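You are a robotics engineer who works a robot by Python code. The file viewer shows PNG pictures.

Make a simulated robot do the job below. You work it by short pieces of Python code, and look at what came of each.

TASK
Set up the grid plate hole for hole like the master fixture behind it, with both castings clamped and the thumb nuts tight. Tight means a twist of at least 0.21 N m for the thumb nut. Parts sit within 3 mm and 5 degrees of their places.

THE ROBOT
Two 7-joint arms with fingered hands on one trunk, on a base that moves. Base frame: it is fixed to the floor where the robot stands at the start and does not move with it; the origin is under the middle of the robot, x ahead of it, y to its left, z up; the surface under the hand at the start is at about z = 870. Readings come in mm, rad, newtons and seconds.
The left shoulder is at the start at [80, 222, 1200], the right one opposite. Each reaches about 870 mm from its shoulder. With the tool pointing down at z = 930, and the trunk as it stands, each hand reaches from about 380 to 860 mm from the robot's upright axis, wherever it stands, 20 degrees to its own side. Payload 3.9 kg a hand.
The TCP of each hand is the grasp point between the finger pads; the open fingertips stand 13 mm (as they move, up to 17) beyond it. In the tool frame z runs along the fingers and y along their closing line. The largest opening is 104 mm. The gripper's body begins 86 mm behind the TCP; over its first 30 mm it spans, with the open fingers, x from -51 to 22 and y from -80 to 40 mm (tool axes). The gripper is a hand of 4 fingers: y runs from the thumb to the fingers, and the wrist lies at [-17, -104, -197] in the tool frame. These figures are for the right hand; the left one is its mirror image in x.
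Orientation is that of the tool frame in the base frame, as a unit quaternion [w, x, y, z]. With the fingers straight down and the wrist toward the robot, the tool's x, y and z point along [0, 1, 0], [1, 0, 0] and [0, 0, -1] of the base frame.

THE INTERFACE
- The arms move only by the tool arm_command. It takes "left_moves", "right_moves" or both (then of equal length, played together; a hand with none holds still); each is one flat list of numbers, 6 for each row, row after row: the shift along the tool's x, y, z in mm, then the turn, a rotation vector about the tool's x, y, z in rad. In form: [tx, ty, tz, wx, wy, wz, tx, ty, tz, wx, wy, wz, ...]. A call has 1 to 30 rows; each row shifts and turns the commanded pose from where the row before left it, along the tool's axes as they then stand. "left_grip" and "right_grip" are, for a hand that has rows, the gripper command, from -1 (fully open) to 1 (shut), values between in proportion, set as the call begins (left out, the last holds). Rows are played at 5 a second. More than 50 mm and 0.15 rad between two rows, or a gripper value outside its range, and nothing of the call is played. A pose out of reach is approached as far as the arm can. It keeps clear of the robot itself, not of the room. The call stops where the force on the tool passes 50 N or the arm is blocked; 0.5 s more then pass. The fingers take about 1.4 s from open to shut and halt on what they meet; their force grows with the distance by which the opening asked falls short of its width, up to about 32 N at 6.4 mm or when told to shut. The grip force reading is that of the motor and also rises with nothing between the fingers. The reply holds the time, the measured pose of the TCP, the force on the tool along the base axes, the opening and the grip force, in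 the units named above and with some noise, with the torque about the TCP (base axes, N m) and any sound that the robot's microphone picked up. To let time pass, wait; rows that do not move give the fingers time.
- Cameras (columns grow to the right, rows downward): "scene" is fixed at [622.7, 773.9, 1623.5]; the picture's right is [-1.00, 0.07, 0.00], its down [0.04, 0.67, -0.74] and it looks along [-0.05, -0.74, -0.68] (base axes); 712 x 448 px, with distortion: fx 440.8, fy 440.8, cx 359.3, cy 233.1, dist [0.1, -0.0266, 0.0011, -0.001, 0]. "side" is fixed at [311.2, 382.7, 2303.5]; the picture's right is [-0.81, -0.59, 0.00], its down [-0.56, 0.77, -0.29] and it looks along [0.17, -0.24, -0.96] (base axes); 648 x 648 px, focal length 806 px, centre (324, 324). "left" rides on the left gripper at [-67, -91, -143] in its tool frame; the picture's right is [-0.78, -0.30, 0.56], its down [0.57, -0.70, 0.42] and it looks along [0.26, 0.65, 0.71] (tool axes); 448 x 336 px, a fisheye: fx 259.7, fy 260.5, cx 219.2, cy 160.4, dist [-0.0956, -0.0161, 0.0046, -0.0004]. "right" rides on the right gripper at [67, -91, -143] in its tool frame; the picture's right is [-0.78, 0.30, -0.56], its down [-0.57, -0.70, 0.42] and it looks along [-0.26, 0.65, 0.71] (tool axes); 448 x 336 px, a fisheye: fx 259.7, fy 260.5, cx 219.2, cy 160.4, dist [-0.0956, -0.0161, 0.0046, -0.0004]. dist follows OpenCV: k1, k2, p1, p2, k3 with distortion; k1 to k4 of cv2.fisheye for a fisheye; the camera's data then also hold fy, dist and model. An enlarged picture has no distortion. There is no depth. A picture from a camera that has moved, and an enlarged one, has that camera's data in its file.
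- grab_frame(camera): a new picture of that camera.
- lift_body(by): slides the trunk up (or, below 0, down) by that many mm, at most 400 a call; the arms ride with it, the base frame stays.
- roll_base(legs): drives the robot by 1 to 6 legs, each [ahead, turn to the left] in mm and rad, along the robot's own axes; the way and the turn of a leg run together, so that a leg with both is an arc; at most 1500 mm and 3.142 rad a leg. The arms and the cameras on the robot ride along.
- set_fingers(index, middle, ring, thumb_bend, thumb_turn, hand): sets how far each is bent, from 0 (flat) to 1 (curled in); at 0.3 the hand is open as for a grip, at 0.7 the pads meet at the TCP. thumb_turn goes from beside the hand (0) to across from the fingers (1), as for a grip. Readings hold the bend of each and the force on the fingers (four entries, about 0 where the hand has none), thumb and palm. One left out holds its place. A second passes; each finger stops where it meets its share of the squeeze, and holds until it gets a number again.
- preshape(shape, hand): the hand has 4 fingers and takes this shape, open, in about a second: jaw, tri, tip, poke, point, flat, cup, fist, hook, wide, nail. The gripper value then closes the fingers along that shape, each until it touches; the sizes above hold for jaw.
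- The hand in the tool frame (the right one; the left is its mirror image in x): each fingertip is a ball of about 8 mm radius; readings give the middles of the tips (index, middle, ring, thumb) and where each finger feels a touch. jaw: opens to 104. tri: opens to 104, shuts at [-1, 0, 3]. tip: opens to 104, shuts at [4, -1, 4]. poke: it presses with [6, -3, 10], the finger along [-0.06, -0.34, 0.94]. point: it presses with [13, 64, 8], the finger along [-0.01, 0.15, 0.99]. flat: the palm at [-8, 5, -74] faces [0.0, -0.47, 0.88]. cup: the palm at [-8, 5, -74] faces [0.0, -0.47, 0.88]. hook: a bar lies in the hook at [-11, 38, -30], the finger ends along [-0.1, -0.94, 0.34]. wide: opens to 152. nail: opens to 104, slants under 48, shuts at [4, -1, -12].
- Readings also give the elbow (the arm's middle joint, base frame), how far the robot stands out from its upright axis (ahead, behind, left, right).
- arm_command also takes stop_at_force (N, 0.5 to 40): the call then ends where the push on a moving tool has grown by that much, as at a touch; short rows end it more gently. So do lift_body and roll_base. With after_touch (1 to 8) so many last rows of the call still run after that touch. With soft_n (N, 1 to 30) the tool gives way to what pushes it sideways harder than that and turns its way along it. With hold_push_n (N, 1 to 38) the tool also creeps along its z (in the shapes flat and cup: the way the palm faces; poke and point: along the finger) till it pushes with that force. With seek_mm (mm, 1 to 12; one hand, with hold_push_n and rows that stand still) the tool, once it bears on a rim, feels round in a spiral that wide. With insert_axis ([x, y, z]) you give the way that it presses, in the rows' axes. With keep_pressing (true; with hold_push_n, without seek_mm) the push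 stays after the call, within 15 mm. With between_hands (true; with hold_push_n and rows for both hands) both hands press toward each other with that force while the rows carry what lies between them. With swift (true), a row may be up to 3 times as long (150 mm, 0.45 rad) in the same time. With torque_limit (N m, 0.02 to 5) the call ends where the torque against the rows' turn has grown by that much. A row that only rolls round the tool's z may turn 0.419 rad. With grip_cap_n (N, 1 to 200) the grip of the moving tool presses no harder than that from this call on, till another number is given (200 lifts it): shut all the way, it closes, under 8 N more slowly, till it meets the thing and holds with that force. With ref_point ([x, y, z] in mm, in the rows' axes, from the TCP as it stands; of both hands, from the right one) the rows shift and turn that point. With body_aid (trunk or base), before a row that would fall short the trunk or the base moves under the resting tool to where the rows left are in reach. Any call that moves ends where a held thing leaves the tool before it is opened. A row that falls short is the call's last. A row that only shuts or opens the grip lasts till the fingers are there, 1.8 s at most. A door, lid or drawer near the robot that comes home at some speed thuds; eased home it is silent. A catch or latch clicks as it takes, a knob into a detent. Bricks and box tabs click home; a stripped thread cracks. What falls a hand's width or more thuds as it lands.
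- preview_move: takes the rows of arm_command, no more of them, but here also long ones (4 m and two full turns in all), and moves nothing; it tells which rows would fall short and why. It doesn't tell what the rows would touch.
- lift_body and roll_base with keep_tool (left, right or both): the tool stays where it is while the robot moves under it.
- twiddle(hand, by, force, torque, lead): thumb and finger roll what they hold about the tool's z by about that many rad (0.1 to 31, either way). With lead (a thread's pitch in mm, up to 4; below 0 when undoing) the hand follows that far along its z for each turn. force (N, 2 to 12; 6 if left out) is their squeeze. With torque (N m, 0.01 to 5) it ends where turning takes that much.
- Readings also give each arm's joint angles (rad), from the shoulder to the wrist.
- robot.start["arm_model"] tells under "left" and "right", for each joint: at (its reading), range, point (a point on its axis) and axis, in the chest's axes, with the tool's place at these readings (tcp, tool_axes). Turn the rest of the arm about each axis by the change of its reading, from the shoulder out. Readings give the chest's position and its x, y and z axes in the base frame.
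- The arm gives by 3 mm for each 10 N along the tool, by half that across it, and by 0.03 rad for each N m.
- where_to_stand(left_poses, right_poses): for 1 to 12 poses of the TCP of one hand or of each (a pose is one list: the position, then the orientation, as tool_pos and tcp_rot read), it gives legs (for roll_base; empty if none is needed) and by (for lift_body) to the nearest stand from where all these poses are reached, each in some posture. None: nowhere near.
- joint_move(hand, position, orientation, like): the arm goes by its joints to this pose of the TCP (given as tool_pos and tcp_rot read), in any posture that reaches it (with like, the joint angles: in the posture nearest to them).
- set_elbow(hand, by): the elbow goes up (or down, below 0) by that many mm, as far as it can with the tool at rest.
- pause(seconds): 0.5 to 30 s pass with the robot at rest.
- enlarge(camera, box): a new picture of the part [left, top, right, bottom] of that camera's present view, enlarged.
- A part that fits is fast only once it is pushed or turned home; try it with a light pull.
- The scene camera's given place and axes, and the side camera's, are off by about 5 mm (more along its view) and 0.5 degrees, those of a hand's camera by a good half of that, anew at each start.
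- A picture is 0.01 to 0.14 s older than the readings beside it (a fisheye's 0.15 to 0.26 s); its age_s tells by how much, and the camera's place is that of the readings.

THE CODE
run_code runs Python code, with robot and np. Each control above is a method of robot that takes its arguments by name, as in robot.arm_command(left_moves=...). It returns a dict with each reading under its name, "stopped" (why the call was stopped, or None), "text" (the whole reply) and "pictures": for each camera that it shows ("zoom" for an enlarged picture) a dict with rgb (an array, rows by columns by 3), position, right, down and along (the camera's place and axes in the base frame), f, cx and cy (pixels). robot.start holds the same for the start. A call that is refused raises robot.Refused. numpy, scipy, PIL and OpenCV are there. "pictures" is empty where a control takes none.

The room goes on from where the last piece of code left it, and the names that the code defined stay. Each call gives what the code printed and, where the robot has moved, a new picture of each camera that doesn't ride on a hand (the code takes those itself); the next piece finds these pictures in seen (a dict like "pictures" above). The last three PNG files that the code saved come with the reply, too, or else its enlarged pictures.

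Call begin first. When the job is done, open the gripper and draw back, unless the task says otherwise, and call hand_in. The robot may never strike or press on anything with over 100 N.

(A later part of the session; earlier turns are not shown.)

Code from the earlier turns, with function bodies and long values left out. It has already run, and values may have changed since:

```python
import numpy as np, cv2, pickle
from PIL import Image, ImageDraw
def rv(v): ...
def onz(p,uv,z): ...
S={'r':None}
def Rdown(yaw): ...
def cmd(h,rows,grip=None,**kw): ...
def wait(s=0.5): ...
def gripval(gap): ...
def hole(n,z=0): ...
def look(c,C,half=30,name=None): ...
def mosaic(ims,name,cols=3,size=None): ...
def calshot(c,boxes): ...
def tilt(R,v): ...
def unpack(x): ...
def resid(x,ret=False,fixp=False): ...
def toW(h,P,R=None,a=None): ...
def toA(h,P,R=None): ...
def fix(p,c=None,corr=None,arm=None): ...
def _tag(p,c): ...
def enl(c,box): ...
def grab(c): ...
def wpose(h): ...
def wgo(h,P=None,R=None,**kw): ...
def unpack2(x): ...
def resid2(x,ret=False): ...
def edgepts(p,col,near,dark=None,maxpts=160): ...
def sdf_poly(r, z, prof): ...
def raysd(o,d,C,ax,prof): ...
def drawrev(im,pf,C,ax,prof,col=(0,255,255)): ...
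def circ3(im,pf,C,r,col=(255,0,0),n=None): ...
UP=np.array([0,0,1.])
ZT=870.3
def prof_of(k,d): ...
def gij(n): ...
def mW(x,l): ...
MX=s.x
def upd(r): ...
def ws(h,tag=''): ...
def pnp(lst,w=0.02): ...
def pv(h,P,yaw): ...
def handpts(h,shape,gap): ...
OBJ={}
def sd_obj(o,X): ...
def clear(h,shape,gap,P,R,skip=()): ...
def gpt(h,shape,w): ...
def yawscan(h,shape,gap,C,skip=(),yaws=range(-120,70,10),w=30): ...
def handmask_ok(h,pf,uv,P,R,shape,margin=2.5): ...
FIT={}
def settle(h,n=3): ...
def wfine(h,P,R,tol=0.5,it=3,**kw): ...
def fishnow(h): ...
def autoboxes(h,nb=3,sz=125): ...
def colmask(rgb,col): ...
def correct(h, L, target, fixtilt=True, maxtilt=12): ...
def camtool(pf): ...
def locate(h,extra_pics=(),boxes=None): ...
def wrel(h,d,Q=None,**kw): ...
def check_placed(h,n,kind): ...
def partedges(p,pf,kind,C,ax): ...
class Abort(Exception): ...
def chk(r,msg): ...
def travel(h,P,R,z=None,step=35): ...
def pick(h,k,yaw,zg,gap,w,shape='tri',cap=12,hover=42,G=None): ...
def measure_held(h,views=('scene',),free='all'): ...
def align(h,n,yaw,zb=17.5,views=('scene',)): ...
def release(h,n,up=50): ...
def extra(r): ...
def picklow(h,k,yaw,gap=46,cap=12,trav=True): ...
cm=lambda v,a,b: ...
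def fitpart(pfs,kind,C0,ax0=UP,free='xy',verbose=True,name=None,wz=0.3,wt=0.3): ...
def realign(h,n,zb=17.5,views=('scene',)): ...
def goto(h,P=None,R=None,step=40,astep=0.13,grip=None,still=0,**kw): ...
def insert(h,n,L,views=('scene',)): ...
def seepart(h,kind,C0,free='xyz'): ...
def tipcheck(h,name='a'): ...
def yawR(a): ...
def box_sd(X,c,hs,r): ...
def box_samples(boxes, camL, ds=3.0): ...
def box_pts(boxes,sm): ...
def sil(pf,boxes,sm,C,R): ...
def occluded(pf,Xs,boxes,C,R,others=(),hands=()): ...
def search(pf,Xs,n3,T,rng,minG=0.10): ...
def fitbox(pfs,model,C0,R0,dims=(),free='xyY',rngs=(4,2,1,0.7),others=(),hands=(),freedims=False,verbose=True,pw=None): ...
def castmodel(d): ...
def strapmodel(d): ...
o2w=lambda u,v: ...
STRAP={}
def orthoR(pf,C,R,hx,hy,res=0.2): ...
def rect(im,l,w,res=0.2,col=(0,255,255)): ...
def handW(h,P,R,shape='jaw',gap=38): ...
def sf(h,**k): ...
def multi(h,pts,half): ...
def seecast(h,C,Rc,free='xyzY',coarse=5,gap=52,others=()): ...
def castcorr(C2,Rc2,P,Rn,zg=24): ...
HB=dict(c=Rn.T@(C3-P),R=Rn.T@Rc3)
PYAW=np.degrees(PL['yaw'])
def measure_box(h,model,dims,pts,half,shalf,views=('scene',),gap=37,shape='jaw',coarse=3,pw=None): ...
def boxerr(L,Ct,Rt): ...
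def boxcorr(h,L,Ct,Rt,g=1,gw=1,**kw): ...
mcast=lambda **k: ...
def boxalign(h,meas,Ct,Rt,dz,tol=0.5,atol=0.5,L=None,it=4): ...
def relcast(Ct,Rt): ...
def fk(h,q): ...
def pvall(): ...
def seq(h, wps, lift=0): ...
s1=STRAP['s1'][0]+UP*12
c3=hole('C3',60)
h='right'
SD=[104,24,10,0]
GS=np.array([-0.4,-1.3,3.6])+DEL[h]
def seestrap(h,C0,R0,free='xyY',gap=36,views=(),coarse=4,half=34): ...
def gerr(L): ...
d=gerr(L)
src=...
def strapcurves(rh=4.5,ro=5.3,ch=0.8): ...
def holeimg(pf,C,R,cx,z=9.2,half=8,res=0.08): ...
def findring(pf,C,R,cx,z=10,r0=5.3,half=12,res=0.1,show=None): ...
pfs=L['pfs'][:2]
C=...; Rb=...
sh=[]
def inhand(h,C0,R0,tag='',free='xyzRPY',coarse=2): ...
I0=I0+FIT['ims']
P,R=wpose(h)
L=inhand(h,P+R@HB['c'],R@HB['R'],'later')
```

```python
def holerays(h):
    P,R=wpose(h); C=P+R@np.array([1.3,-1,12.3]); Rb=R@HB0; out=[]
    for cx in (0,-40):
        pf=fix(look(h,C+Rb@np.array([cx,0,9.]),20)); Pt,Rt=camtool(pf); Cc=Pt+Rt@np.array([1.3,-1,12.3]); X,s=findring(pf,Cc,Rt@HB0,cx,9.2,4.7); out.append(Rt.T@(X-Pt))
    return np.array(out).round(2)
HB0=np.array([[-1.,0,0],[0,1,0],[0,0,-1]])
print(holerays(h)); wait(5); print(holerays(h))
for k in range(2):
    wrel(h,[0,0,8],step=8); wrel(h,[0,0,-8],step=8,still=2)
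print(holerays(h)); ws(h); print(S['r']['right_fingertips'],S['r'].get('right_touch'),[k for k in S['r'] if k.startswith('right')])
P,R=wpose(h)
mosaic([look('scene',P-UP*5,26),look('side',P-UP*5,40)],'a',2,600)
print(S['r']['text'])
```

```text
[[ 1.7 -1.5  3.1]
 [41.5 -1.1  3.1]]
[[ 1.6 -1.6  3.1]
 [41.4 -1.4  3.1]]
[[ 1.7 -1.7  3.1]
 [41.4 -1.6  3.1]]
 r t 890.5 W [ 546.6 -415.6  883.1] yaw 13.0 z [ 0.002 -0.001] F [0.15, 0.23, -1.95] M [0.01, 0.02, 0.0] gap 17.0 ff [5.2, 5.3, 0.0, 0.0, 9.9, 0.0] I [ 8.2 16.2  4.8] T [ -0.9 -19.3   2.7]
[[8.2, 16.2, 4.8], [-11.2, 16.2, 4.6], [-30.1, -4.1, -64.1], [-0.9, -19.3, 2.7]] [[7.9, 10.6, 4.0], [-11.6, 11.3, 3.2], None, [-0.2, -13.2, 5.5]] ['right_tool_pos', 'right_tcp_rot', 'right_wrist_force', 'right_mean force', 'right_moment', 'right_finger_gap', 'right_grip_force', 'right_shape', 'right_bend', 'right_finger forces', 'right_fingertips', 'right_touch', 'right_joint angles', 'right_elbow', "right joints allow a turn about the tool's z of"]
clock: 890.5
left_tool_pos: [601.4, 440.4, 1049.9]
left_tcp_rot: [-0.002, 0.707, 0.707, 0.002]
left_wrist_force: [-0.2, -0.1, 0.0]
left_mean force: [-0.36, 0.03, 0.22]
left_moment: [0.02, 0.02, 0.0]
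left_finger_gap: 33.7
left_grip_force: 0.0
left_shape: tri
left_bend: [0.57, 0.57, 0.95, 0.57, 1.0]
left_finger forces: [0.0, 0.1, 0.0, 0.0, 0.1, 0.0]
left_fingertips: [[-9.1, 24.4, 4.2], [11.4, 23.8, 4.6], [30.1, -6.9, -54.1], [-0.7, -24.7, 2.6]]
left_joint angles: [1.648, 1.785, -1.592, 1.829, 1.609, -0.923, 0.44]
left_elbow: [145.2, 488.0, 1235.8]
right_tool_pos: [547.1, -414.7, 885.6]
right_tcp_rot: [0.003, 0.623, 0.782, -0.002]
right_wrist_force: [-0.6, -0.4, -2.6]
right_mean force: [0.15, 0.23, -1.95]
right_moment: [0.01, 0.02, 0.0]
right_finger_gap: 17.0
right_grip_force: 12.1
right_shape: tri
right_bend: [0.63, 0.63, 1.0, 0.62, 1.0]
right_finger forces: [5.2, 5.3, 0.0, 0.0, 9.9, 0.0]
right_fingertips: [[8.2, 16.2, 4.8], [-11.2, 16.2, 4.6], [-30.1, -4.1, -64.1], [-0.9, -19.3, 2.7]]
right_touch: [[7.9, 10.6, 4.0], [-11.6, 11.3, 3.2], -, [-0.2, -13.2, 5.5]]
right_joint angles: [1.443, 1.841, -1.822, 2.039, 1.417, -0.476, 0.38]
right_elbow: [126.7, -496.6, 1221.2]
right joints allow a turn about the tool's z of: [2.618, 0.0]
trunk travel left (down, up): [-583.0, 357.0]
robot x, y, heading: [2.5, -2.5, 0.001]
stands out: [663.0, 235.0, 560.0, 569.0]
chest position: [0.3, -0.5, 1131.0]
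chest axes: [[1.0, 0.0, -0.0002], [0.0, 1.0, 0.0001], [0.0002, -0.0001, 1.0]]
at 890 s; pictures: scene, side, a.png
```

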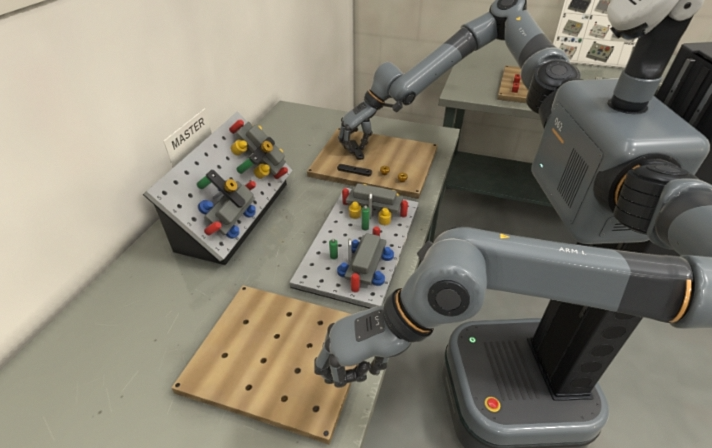

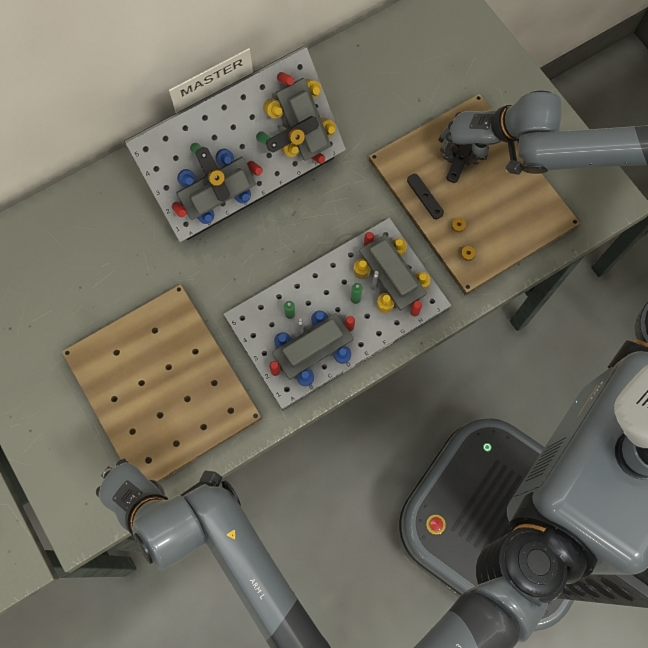

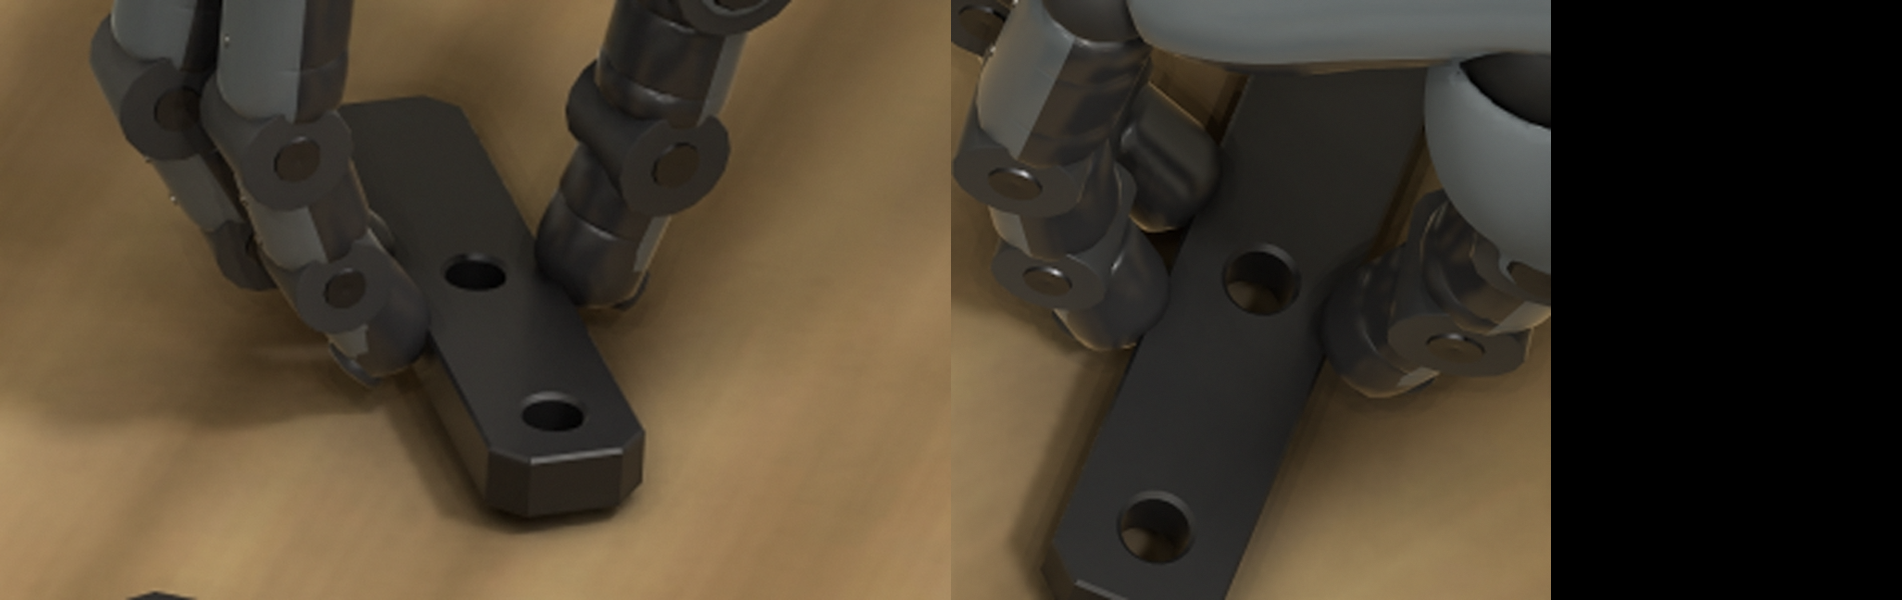

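```python
HB.update(c=np.array([1.5,-1.4,12.3]),R=HB0.copy())
Ct=hole('G3',62); Rt=yawR(PYAW-90); R=Rt@HB['R'].T; print(R.round(2),Rdown(-22).round(2))
Pt=Ct-R@HB['c']
chk(wrel(h,[0,0,120],step=20),'up')
chk(wgo(h,Pt+UP*58,R,step=30,astep=0.1),'carry'); ws(h,'carried')
chk(wgo(h,Pt+UP*32,R,step=6,still=3,stop_at_force=4),'hover'); ws(h,'hover')
def mstrap(views=('scene',),coarse=2):
    s=np.sign(HB['R'][0,0]); L=measure_box(h,strapmodel,SD,[(0,0,7),(36*s,0,7)],34,62,views=views,gap=20,shape='tri',coarse=coarse,pw=[0.02,0.02,0.1,0.2,0.2,0.05]); return L
L=mstrap(('scene','side')); boxerr(L,Ct,Rt)
mosaic(FIT['ims'],'a',2,450)
```

```text
[[ 0.37  0.93  0.  ]
 [ 0.93 -0.37  0.  ]
 [ 0.    0.   -1.  ]] [[ 0.37  0.93  0.  ]
 [ 0.93 -0.37  0.  ]
 [ 0.    0.   -1.  ]]
  >> stopped in row 5 (right hand): the held thing left the tool; the commanded pose is now the measured one
STOPPED stopped in row 5 (right hand): the held thing left the tool; the comma
Traceback (most recent call last):
  File "code102", line 4, in <module>
    chk(wrel(h,[0,0,120],step=20),'up')
    ~~~^^^^^^^^^^^^^^^^^^^^^^^^^^^^^^^^
Abort: up: stopped in row 5 (right hand): the held thing left the tool; the commanded pose is now the measured one
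at 892 s; pictures: scene, side
```

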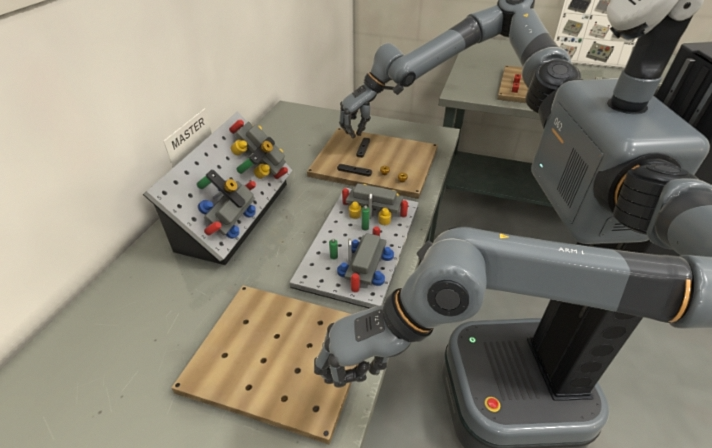

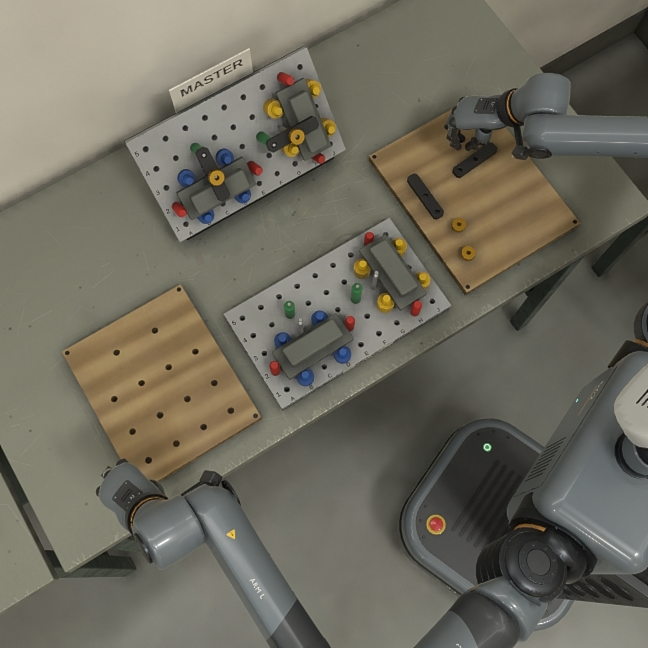

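```python
ws(h); print(S['r']['text'][:200])
pf=fix(grab('side')); X=onz(pf,np.array([[474,160.]]),ZT+10)[0]; print(X)
ps=[fix(look('side',X,70)),fix(look('scene',X,70)),grab(h)]
mosaic(ps,'a',3,390)
```

```text
r t 891.7 W [ 547.3 -415.6  934.6] yaw 13.0 z [ 0.002 -0.001] F [0.6, -0.2, 0.3] M [-0.03, 0.01, 0.01] gap 1.9 ff [0.0, 0.0, 0.0, 0.0, 0.0, 0.1] I [6.8 7.5 4.1] T [ -0.3 -10.5   2.9]
clock: 891.7
left_tool_pos: [601.7, 440.1, 1049.7]
left_tcp_rot: [-0.003, 0.707, 0.707, 0.002]
left_wrist_force: [0.4, 0.0, -0.2]
left_moment: [0.03, 0.01, -0.01]
left_finger_gap: 33.7
left_grip_force
[ 523.554 -429.551  880.3  ]
at 892 s; pictures: a.png
```

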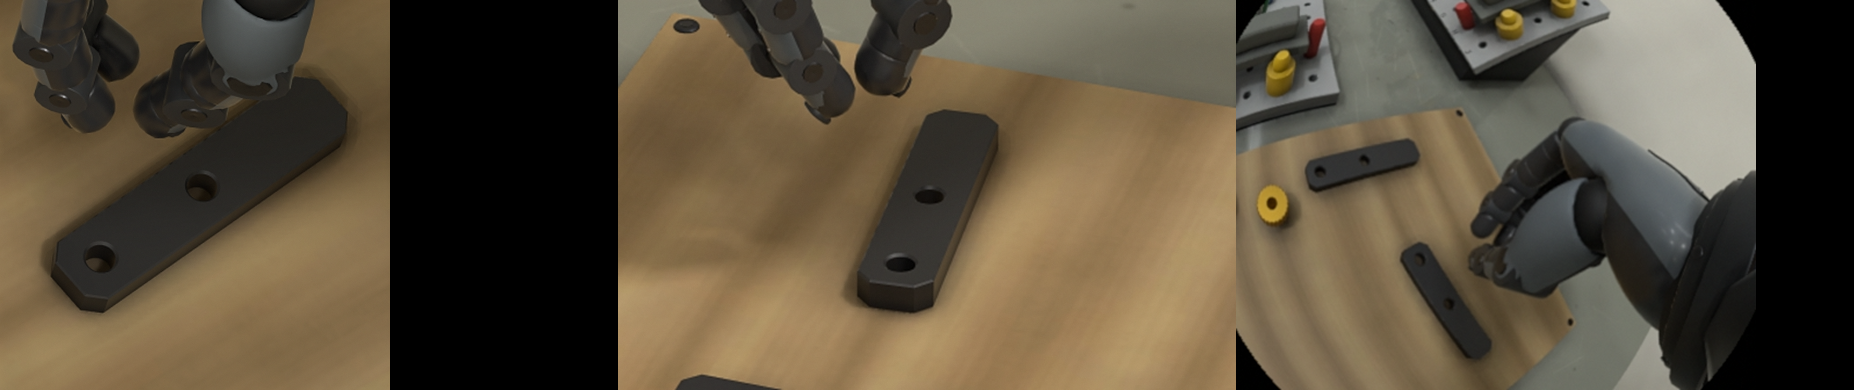

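```python
Rp=yawR(PYAW); J=hole('J3')
pf=fix(look('side',J+Rp@np.array([0,-110,0.]),215))
im=orthoR(pf,J+Rp@np.array([20,-130,0.]),Rp,200,200,0.45)
im=np.ascontiguousarray((255*(im/255.)**0.8).astype(np.uint8))
def px(x,y): return (int(round((x-20+200)/0.45)),int(round((200-(y+130))/0.45)))
for y in range(-320,80,20): cv2.line(im,px(-180,y),px(-172,y),(255,255,0),1); cv2.putText(im,str(y),px(-170,y),0,0.35,(255,255,0))
for x in range(-160,220,20): cv2.line(im,px(x,70),px(x,62),(255,255,0),1); cv2.putText(im,str(x),px(x-6,56),0,0.35,(255,255,0))
Image.fromarray(im).save('a.png')
C2,R2=fitbox([fix(look('side',X,70)),fix(look('scene',X,70))],strapmodel,np.r_[X[:2]+[-2,2],ZT],yawR(-110),SD,'xyY',coarse=6,hands=[handW(h,*wpose(h),'tri',2)])
mosaic(FIT['ims'],'b',2,400)
```

```text
box C [ 522.56 -433.03  870.3 ] yaw -107.17 tilt [0. 0.] n [86, 93] inl 0.98 sd [0.06 0.15 0.06]
at 892 s; pictures: a.png, b.png
```

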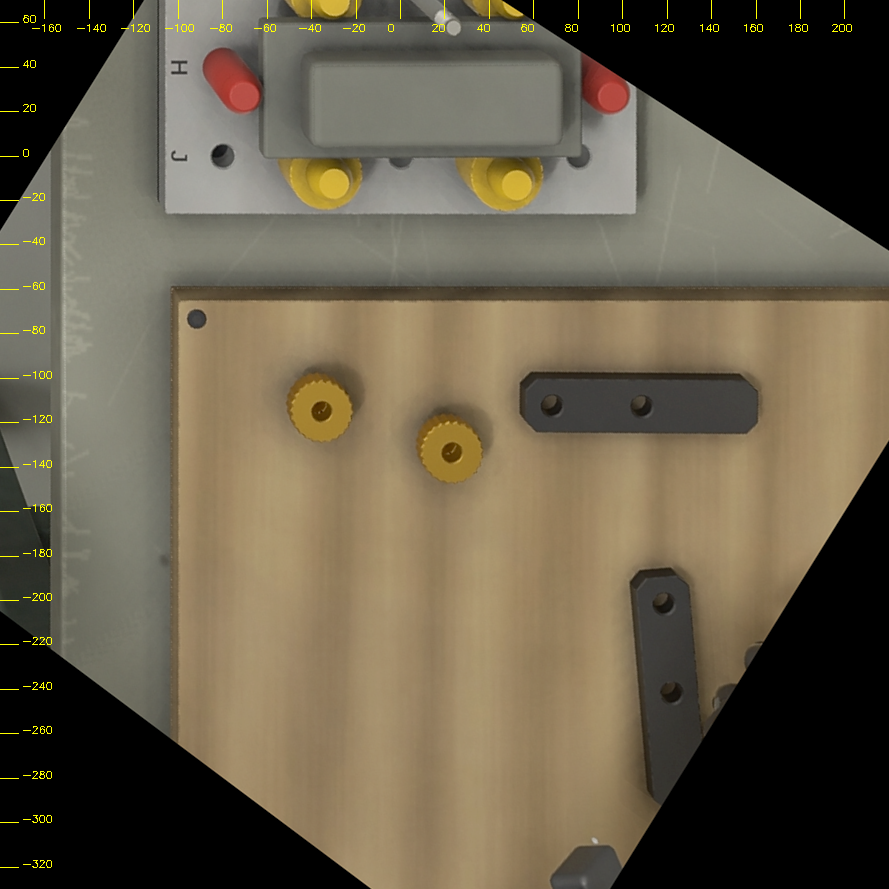

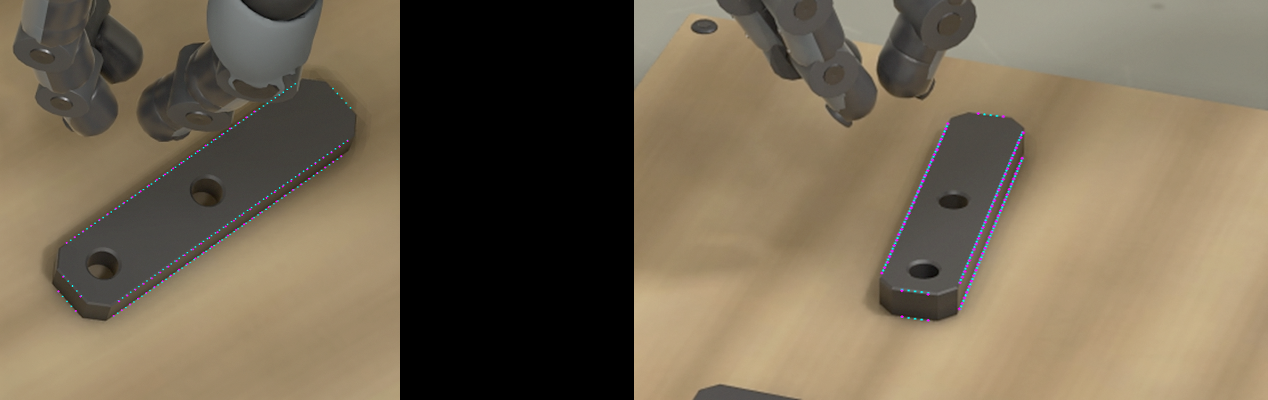

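```python
STRAP['s2']=(C2,R2)
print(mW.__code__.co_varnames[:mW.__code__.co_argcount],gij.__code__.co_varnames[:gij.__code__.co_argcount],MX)
def PJ(x,y,z=0): return hole('J3',z)+yawR(PYAW)@np.array([x,y,0.])
BR=PJ(92,-45.5); print(BR)
try:
    for n in ['J1','H1','J2','G3','H5','J5']:
        print(n,gij(n))
except Exception as e: print(e)
for P,yw in ((STRAP['s1'][0]+UP*12,-112.4),(BR+UP*9,-22)):
    R=Rdown(yw); print('cam',P+R@np.array([67,-91,-143]),'wrist',P+R@np.array([-17,-104,-197]))
for g in (20,36): print(clear(h,'tri',g,BR+UP*4.5-Rdown(-22)@GS,Rdown(-22)))
print(seq(h,[(s1+UP*100,-112.4),(s1,-112.4),(s1,-22),(BR+UP*8,-22),(BR+UP*130,-22),(c3+UP*70,68),(c3,68)]))
```

```text
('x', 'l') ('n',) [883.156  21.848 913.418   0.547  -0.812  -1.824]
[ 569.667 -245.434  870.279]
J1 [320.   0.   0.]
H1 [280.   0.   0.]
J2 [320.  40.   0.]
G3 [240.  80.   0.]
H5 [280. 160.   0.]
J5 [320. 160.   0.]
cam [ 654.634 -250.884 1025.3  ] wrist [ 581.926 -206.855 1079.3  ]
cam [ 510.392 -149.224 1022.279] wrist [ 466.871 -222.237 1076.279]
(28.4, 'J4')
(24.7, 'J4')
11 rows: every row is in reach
at 892 s; pictures: scene, side
```

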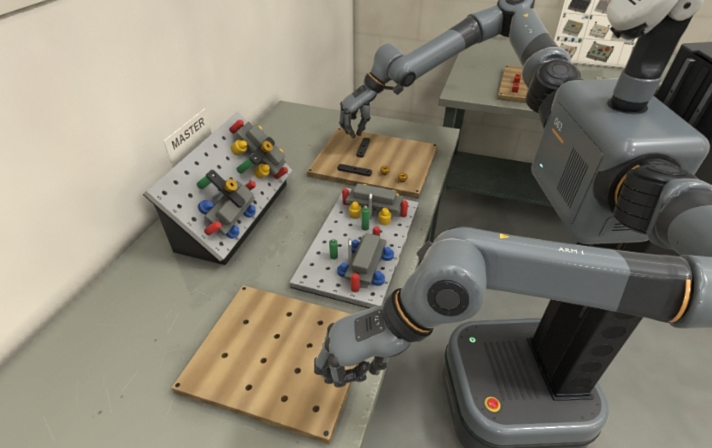

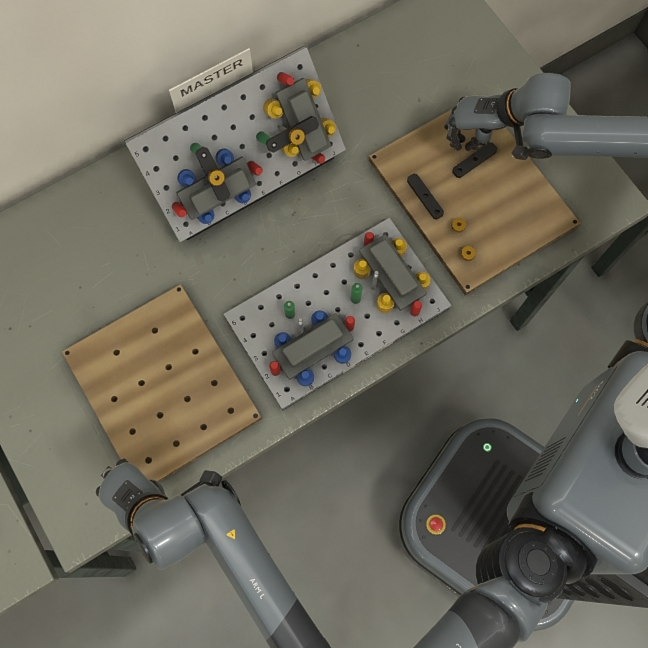

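```python
def approach_flat(key,yw,gap=36):
    C0,R0=STRAP[key]; R=Rdown(yw); Pg=C0+UP*9.5-R@GS
    cmd(h,[[0]*6]*2,grip=gripval(gap))
    travel(h,Pg,R,z=985)
    chk(wgo(h,Pg+UP*40,R,step=12,still=3),'hover'); ws(h)
    L=seestrap(h,C0,R0); d=gerr(L)
    if np.linalg.norm(d[:2])>8: raise Abort('far')
    wrel(h,[d[0],d[1],0],step=5,still=1); chk(wrel(h,[0,0,d[2]+8],step=5,stop_at_force=4),'descend'); settle(h,2)
    L=seestrap(h,L['C'],L['Rb']); d=gerr(L)
    if np.linalg.norm(d[:2])>5: raise Abort('far2')
    wrel(h,[d[0]*0.7,d[1]*0.7,0],step=2,still=1); r=wrel(h,[0,0,d[2]-6],step=0.8,stop_at_force=3); settle(h,3); ws(h,'touch')
    L=seestrap(h,L['C'],L['Rb'],free='xyzY'); d=gerr(L); print(S['r']['right_fingertips'],S['r']['right_touch'])
    return L
L=approach_flat('s1',-112.4)
mosaic(FIT['ims']+[look('scene',L['C']+UP*8,45)],'a',3,380)
```

```text
r t 900.1 W [ 555.1 -308.5  923.7] yaw -112.2 z [0.001 0.003] F [0.33, 0.3, -0.27] M [-0.02, -0.01, 0.03] gap 35.5 ff [0.0, 0.0, 0.0, 0.0, 0.0, 0.0] I [10.  26.2  4.5] T [ -0.2 -27.6   3.4]
  box C [ 560.07 -312.04  870.3 ] yaw -22.19 tilt [0. 0.] n [46, 54] inl 0.93 sd [0.14 0.07 0.13] 
  d [  4.214  -3.769 -42.376] in tool [ 5.45   1.888 42.361] ang 0.04
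  box C [ 562.81 -311.45  870.3 ] yaw -22.05 tilt [0. 0.] n [32, 44] inl 0.97 sd [0.13 0.08 0.14] 
  d [-0.213 -0.953 -7.345] in tool [0.161 0.971 7.344] ang 0.00
STOPPED stopped in row 14 (right hand): the force on the tool changed by as mu
touch r t 907.6 W [ 561.6 -311.8  881.1] yaw -112.2 z [0.001 0.003] F [-0.21, 0.05, 1.26] M [0.02, -0.02, 0.0] gap 35.6 ff [0.0, 0.1, 0.0, 0.1, 0.8, 0.0] I [10.  26.2  4.5] T [ -0.2 -27.6   3.4]
  box C [ 559.12 -311.39  869.14] yaw -22.01 tilt [0. 0.] n [34, 40] inl 1.00 sd [0.3  0.3  0.5  0.16] 
  d [-1.262  1.136  0.22 ] in tool [-1.596 -0.579 -0.218] ang -0.03
[[10.0, 26.2, 4.5], [-10.8, 25.7, 3.4], [-30.5, -7.0, -54.5], [-0.2, -27.6, 3.4]] [None, None, None, [3.8, -31.1, 13.0]]
at 908 s; pictures: scene, side, a.png
```

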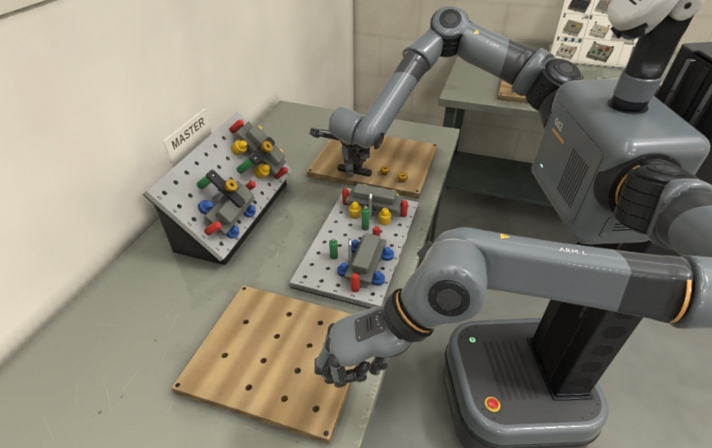

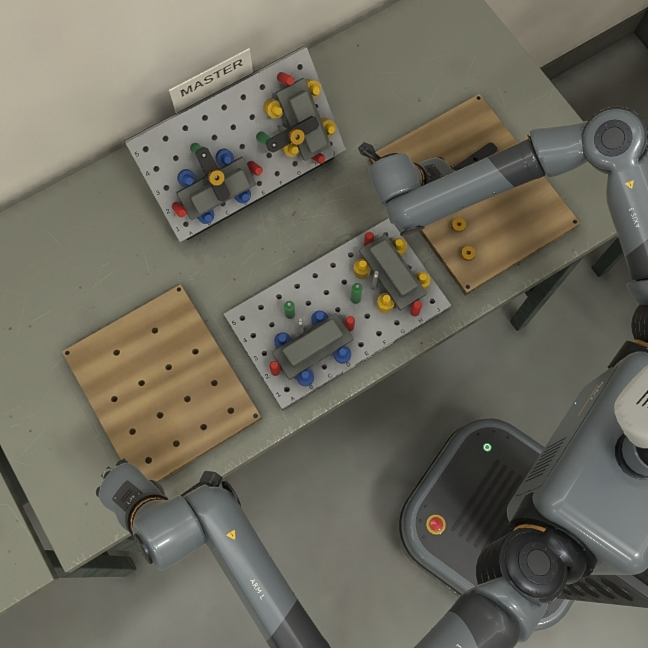

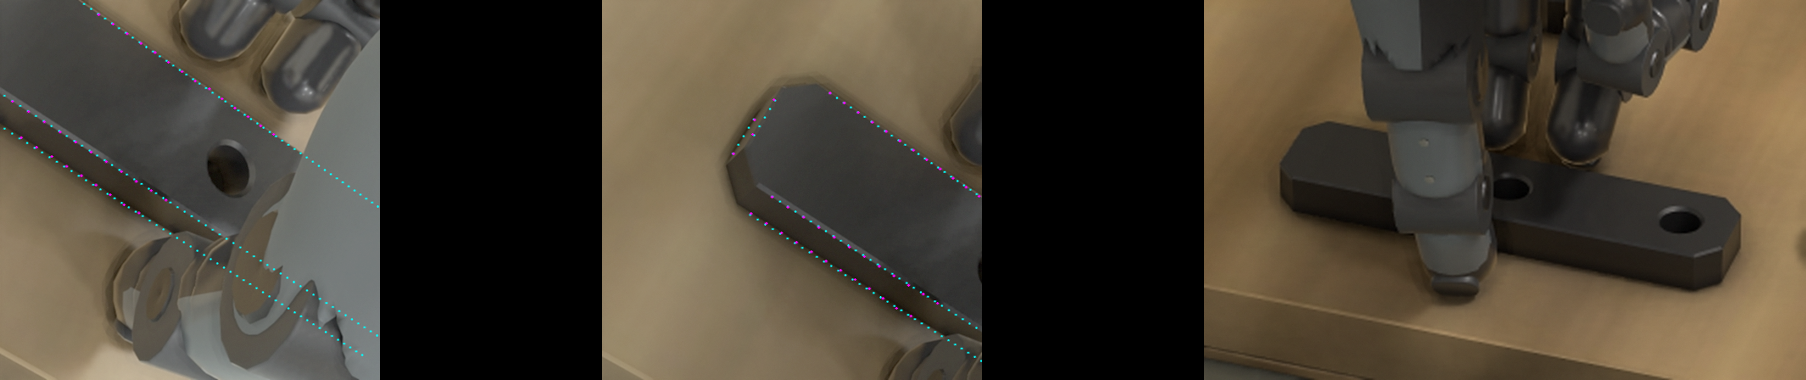

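```python
def tch(h): print('   tips',S['r'][h+'_fingertips'],'touch',S['r'][h+'_touch'])
cmd(h,[[0]*6]*4,grip=1,grip_cap_n=8,hold_push_n=3); settle(h,1); ws(h,'shut'); tch(h)
chk(wrel(h,[0,0,4.5],step=1.5,stop_at_force=8),'lift0'); settle(h,2); ws(h,'lift0'); tch(h)
P,R=wpose(h); z0=P[2]
r=wgo(h,np.r_[PJ(100,-104)[:2],z0],Rdown(-22),step=4,astep=0.07,stop_at_force=5); settle(h,2); ws(h,'turned'); tch(h)
P,R=wpose(h); mosaic([look('scene',P,70),look('side',P,80),grab(h)],'a',3,390)
```

```text
shut r t 910.2 W [ 561.8 -311.9  881.1] yaw -112.3 z [0.003 0.001] F [-0.63, -0.36, 2.15] M [0.07, -0.02, 0.0] gap 18.9 ff [5.6, 2.9, 0.1, 0.1, 10.2, 0.0] I [ 7.5 15.9  4.3] T [  0.4 -18.9   3.3]
   tips [[7.5, 15.9, 4.3], [-11.1, 17.3, 3.7], [-30.1, -5.7, -63.8], [0.4, -18.9, 3.3]] touch [[8.8, 10.6, 4.7], [-11.3, 11.4, 2.5], None, [0.0, -14.9, 5.1]]
lift0 r t 911.9 W [ 561.1 -311.7  882.2] yaw -112.2 z [0.001 0.002] F [-0.03, -0.32, -2.09] M [-0.02, -0.02, -0.01] gap 18.2 ff [4.4, 2.7, 0.1, 0.0, 7.0, 0.0] I [ 7.5 15.9  4.3] T [  0.4 -18.9   3.3]
   tips [[7.5, 15.9, 4.3], [-11.1, 17.3, 3.7], [-30.1, -5.7, -63.8], [0.4, -18.9, 3.3]] touch [[8.4, 11.0, 4.0], [-11.2, 11.0, 4.6], None, [0.0, -13.1, 4.3]]
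turned r t 917.4 W [ 554.1 -303.4  884.8] yaw -22.3 z [-0.002 -0.003] F [-0.13, -0.12, -2.09] M [0.02, 0.02, 0.02] gap 18.5 ff [4.4, 2.4, 0.0, 0.0, 6.4, 0.0] I [ 7.5 15.9  4.3] T [  0.4 -18.9   3.3]
   tips [[7.5, 15.9, 4.3], [-11.3, 16.6, 3.2], [-30.1, -5.7, -63.8], [0.4, -18.9, 3.3]] touch [[8.0, 10.9, 4.3], [-11.4, 10.6, 4.3], None, [-0.5, -12.6, 5.6]]
at 917 s; pictures: scene, side, a.png
```

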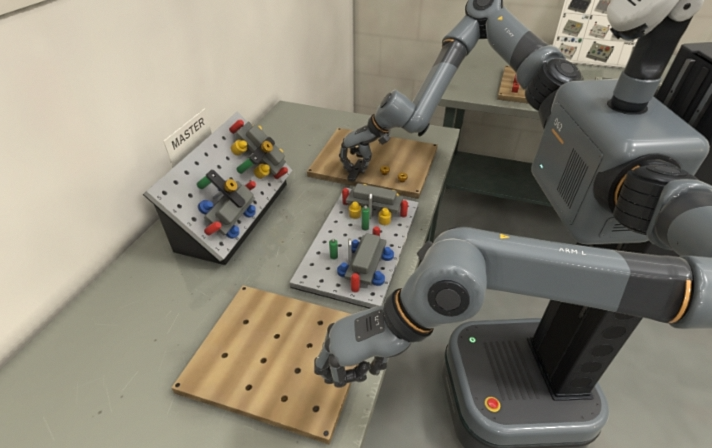

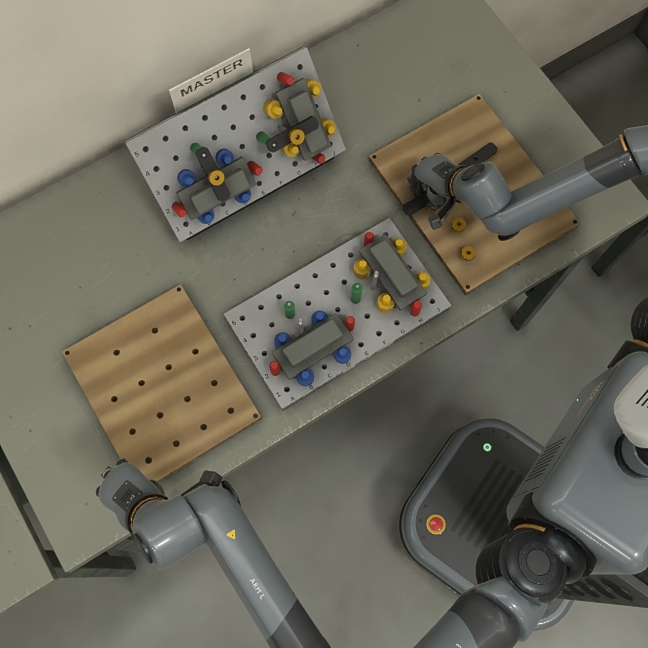

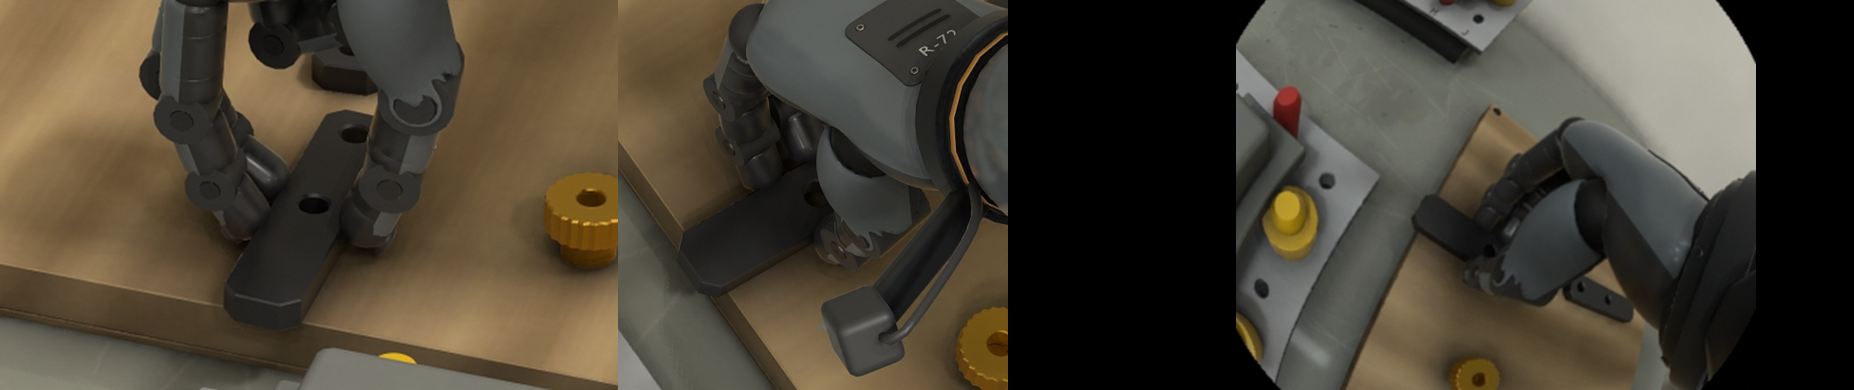

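```python
def fixstrap(C0,R0,free='xyzRPY',gap=19,coarse=4,half=66):
    P,R=wpose(h); oth=[o for o in OBJ.values() if np.linalg.norm(o[1][:2]-C0[:2])<220]
    return fitbox([fix(look(c,C0+UP*5,half)) for c in ('scene','side')],strapmodel,C0,R0,SD,free,coarse=coarse,hands=[handW(h,P,R,'tri',gap)],others=oth,pw=[0.02,0.02,0.05,0.3,0.2,0.02])
P,R=wpose(h); C,Rb=fixstrap(P+R@np.array([0,-1,12.]),yawR(68)); print('rel',Rp.T@(C-hole('J3')))
mosaic(FIT['ims'],'a',2,450)
```

```text
box C [ 553.66 -305.89  871.59] yaw 68.35 tilt [-4.38  0.21] n [39, 31] inl 0.99 sd [0.32 0.25 0.72 0.6  0.45 0.3 ] 
rel [  99.805 -107.553    1.308]
at 917 s; pictures: a.png
```

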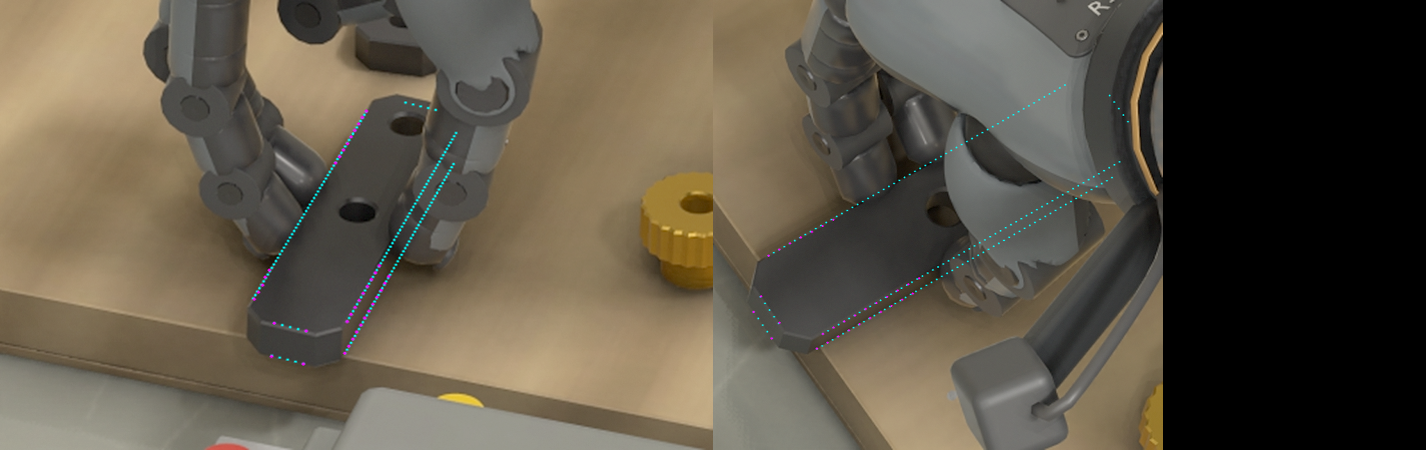

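```python
d=PJ(92,-47)-C; d[2]=0
chk(wrel(h,[0,0,2.5],step=1.5),'l'); 
chk(wrel(h,d,step=4,stop_at_force=4),'slide'); settle(h,2); ws(h,'bridge'); tch(h)
C,Rb=fixstrap(C+d+UP*2,Rb); print('rel',Rp.T@(C-hole('J3')))
I0=FIT['ims']
r=wrel(h,[0,0,-(C[2]-ZT)-2.5],step=0.8,stop_at_force=2.5); settle(h,2); ws(h,'down'); tch(h)
mosaic(I0+[grab(h)],'a',3,390)
```

```text
bridge r t 922.3 W [ 570.7 -245.1  886.2] yaw -22.3 z [-0.002 -0.003] F [-0.42, 0.06, -1.63] M [-0.01, 0.01, 0.0] gap 18.4 ff [4.5, 2.3, 0.0, 0.1, 6.3, 0.0] I [ 7.5 15.9  4.3] T [  0.4 -18.9   3.3]
   tips [[7.5, 15.9, 4.3], [-11.3, 16.6, 3.2], [-30.1, -5.7, -63.8], [0.4, -18.9, 3.3]] touch [[7.9, 9.9, 3.4], [-11.0, 10.8, 3.5], None, [-0.5, -13.0, 5.0]]
  box C [ 569.82 -245.39  873.73] yaw 68.45 tilt [-4.35  0.25] n [16, 31] inl 0.98 sd [0.34 0.41 0.81 0.63 0.53 0.32] 
rel [ 92.12  -45.4     3.451]
down r t 924.6 W [ 570.2 -244.8  882.1] yaw -22.3 z [-0.004  0.001] F [-0.01, -0.36, 0.1] M [0.05, 0.0, -0.01] gap 18.5 ff [4.6, 2.6, 0.0, 0.0, 7.4, 0.0] I [ 7.5 15.9  4.3] T [  0.4 -18.9   3.3]
   tips [[7.5, 15.9, 4.3], [-11.3, 16.6, 3.2], [-30.1, -5.7, -63.8], [0.4, -18.9, 3.3]] touch [[7.9, 11.5, 4.1], [-11.3, 11.5, 4.0], None, [-0.7, -13.6, 4.5]]
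at 925 s; pictures: scene, side, a.png
```

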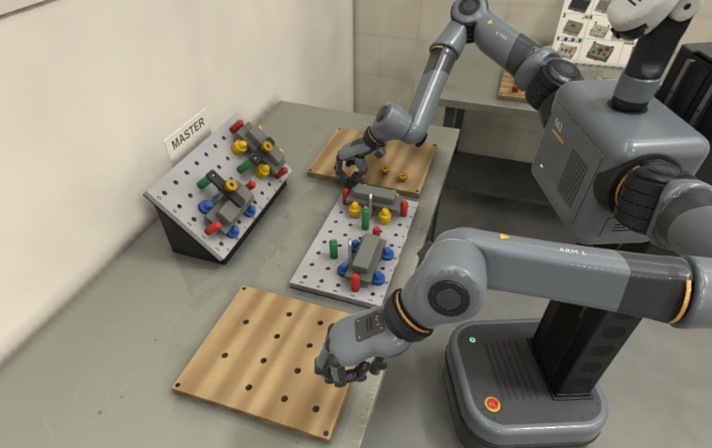

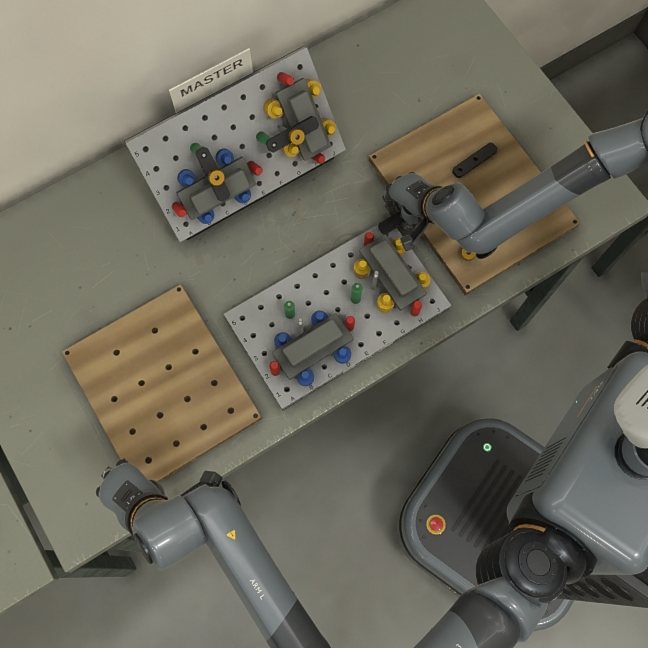

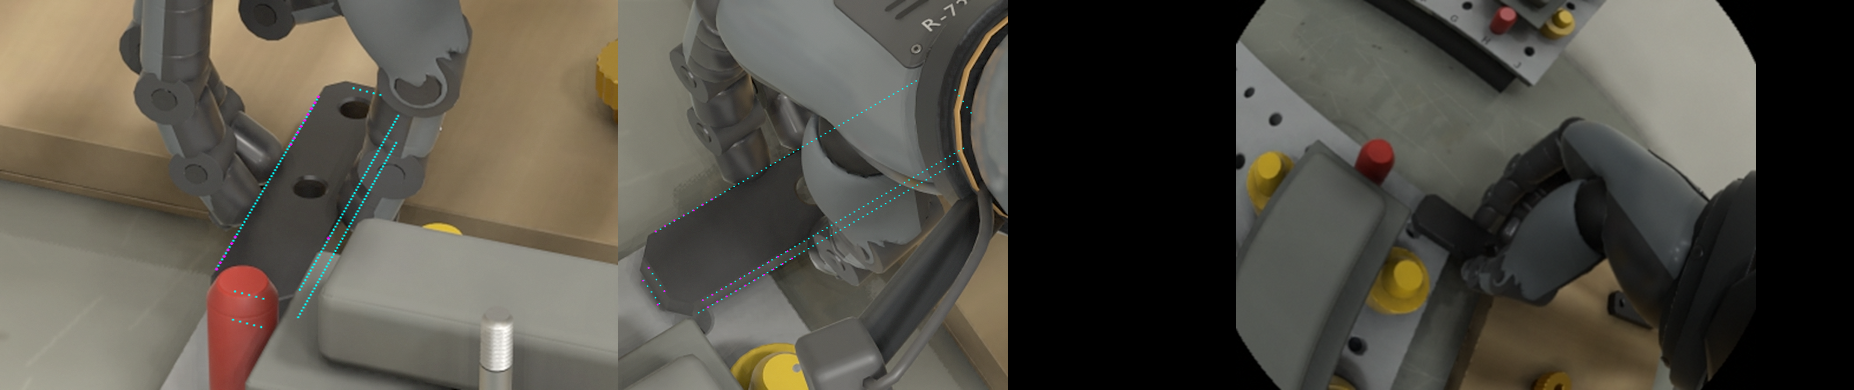

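```python
def deepgrip(C,Rb,zc=4.0,cap=16):
    cmd(h,[[0]*6]*2,grip=gripval(35)); settle(h,1); ws(h,'open')
    L=seestrap(h,np.r_[C[:2],ZT],yawR(np.degrees(np.arctan2(Rb[1,0],Rb[0,0]))),free='xyzY'); d=gerr(L); I0=FIT['ims']
    if np.linalg.norm(d[:2])>4: mosaic(I0,'a',2,400); raise Abort('off')
    r=wrel(h,[d[0]*0.6,d[1]*0.6,d[2]-(9.5-zc)],step=1,stop_at_force=2.5); settle(h,2); ws(h,'low')
    L=seestrap(h,L['C'],L['Rb'],free='xyzY',coarse=3); d=gerr(L); I0=FIT['ims']
    cmd(h,[[0]*6]*3,grip=1,grip_cap_n=cap); settle(h,2); ws(h,'shut'); tch(h)
    L=inhand(h,L['C'],L['Rb'],'shut',free='xyzY'); I0=I0+FIT['ims']
    chk(wrel(h,[0,0,4],step=1.5,stop_at_force=8),'lift0'); settle(h,2); ws(h,'lift0'); tch(h)
    P,R=wpose(h); mosaic(I0+[look('scene',P,35)],'a',3,380); return L
L=deepgrip(C,Rb)
```

```text
open r t 926.7 W [ 570.4 -244.3  881. ] yaw -22.3 z [-0.002 -0.003] F [-0.08, -0.01, -0.06] M [-0.01, 0.0, 0.01] gap 34.0 ff [0.1, 0.0, 0.0, 0.0, 0.0, 0.1] I [ 8.7 26.1  3.7] T [  0.2 -26.4   3.4]
  box C [ 569.59 -243.8   869.26] yaw 67.91 tilt [0. 0.] n [30, 42] inl 0.95 sd [0.25 0.21 0.44 0.16] 
  d [-0.997 -1.26   0.486] in tool [-1.544 -0.451 -0.478] ang -0.01
low r t 929.0 W [ 569.6 -246.2  875.7] yaw -22.3 z [-0.002 -0.003] F [0.09, 0.25, -0.16] M [-0.02, 0.02, -0.02] gap 34.1 ff [0.0, 0.0, 0.1, 0.0, 0.0, 0.0] I [ 8.7 26.1  3.7] T [  0.2 -26.4   3.4]
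  box C [ 570.16 -245.53  868.13] yaw 67.95 tilt [0. 0.] n [28, 39] inl 0.86 sd [0.25 0.24 0.46 0.2 ] 
  d [ 0.331 -0.608  5.341] in tool [-0.453  0.521 -5.342] ang -0.04
shut r t 931.1 W [ 569.6 -246.2  875.3] yaw -22.3 z [-0.002 -0.003] F [-0.34, 0.14, -0.14] M [0.03, 0.02, 0.02] gap 18.7 ff [8.5, 7.2, 0.0, 0.0, 15.8, 0.1] I [ 8.3 16.2  3.8] T [ -0.6 -18.4   2.2]
   tips [[8.3, 16.2, 3.8], [-11.5, 17.2, 3.7], [-30.2, -5.6, -64.3], [-0.6, -18.4, 2.2]] touch [[8.2, 11.1, 4.2], [-11.2, 12.3, 3.5], None, [-1.5, -12.6, 3.1]]
  box C [ 569.73 -245.58  867.98] yaw 68.16 tilt [0. 0.] n [20, 33] inl 0.93 sd [0.39 0.28 0.66 0.33] 
   shut in tool [-0.064 -0.043  6.911] xaxis [-0.2 -0.1] roll -0.1
lift0 r t 932.6 W [ 569.9 -244.   877.3] yaw -22.3 z [-0.002 -0.003] F [-0.29, -0.17, -1.61] M [-0.02, 0.04, -0.01] gap 18.7 ff [8.5, 7.1, 0.0, 0.1, 15.8, 0.0] I [ 8.4 16.9  3.6] T [ -0.6 -18.4   2.2]
   tips [[8.4, 16.9, 3.6], [-11.5, 17.2, 3.7], [-30.2, -5.6, -64.3], [-0.6, -18.4, 2.2]] touch [[7.6, 11.1, 3.5], [-11.1, 11.6, 3.2], None, [-0.8, -11.9, 3.6]]
at 933 s; pictures: scene, side, a.png
```

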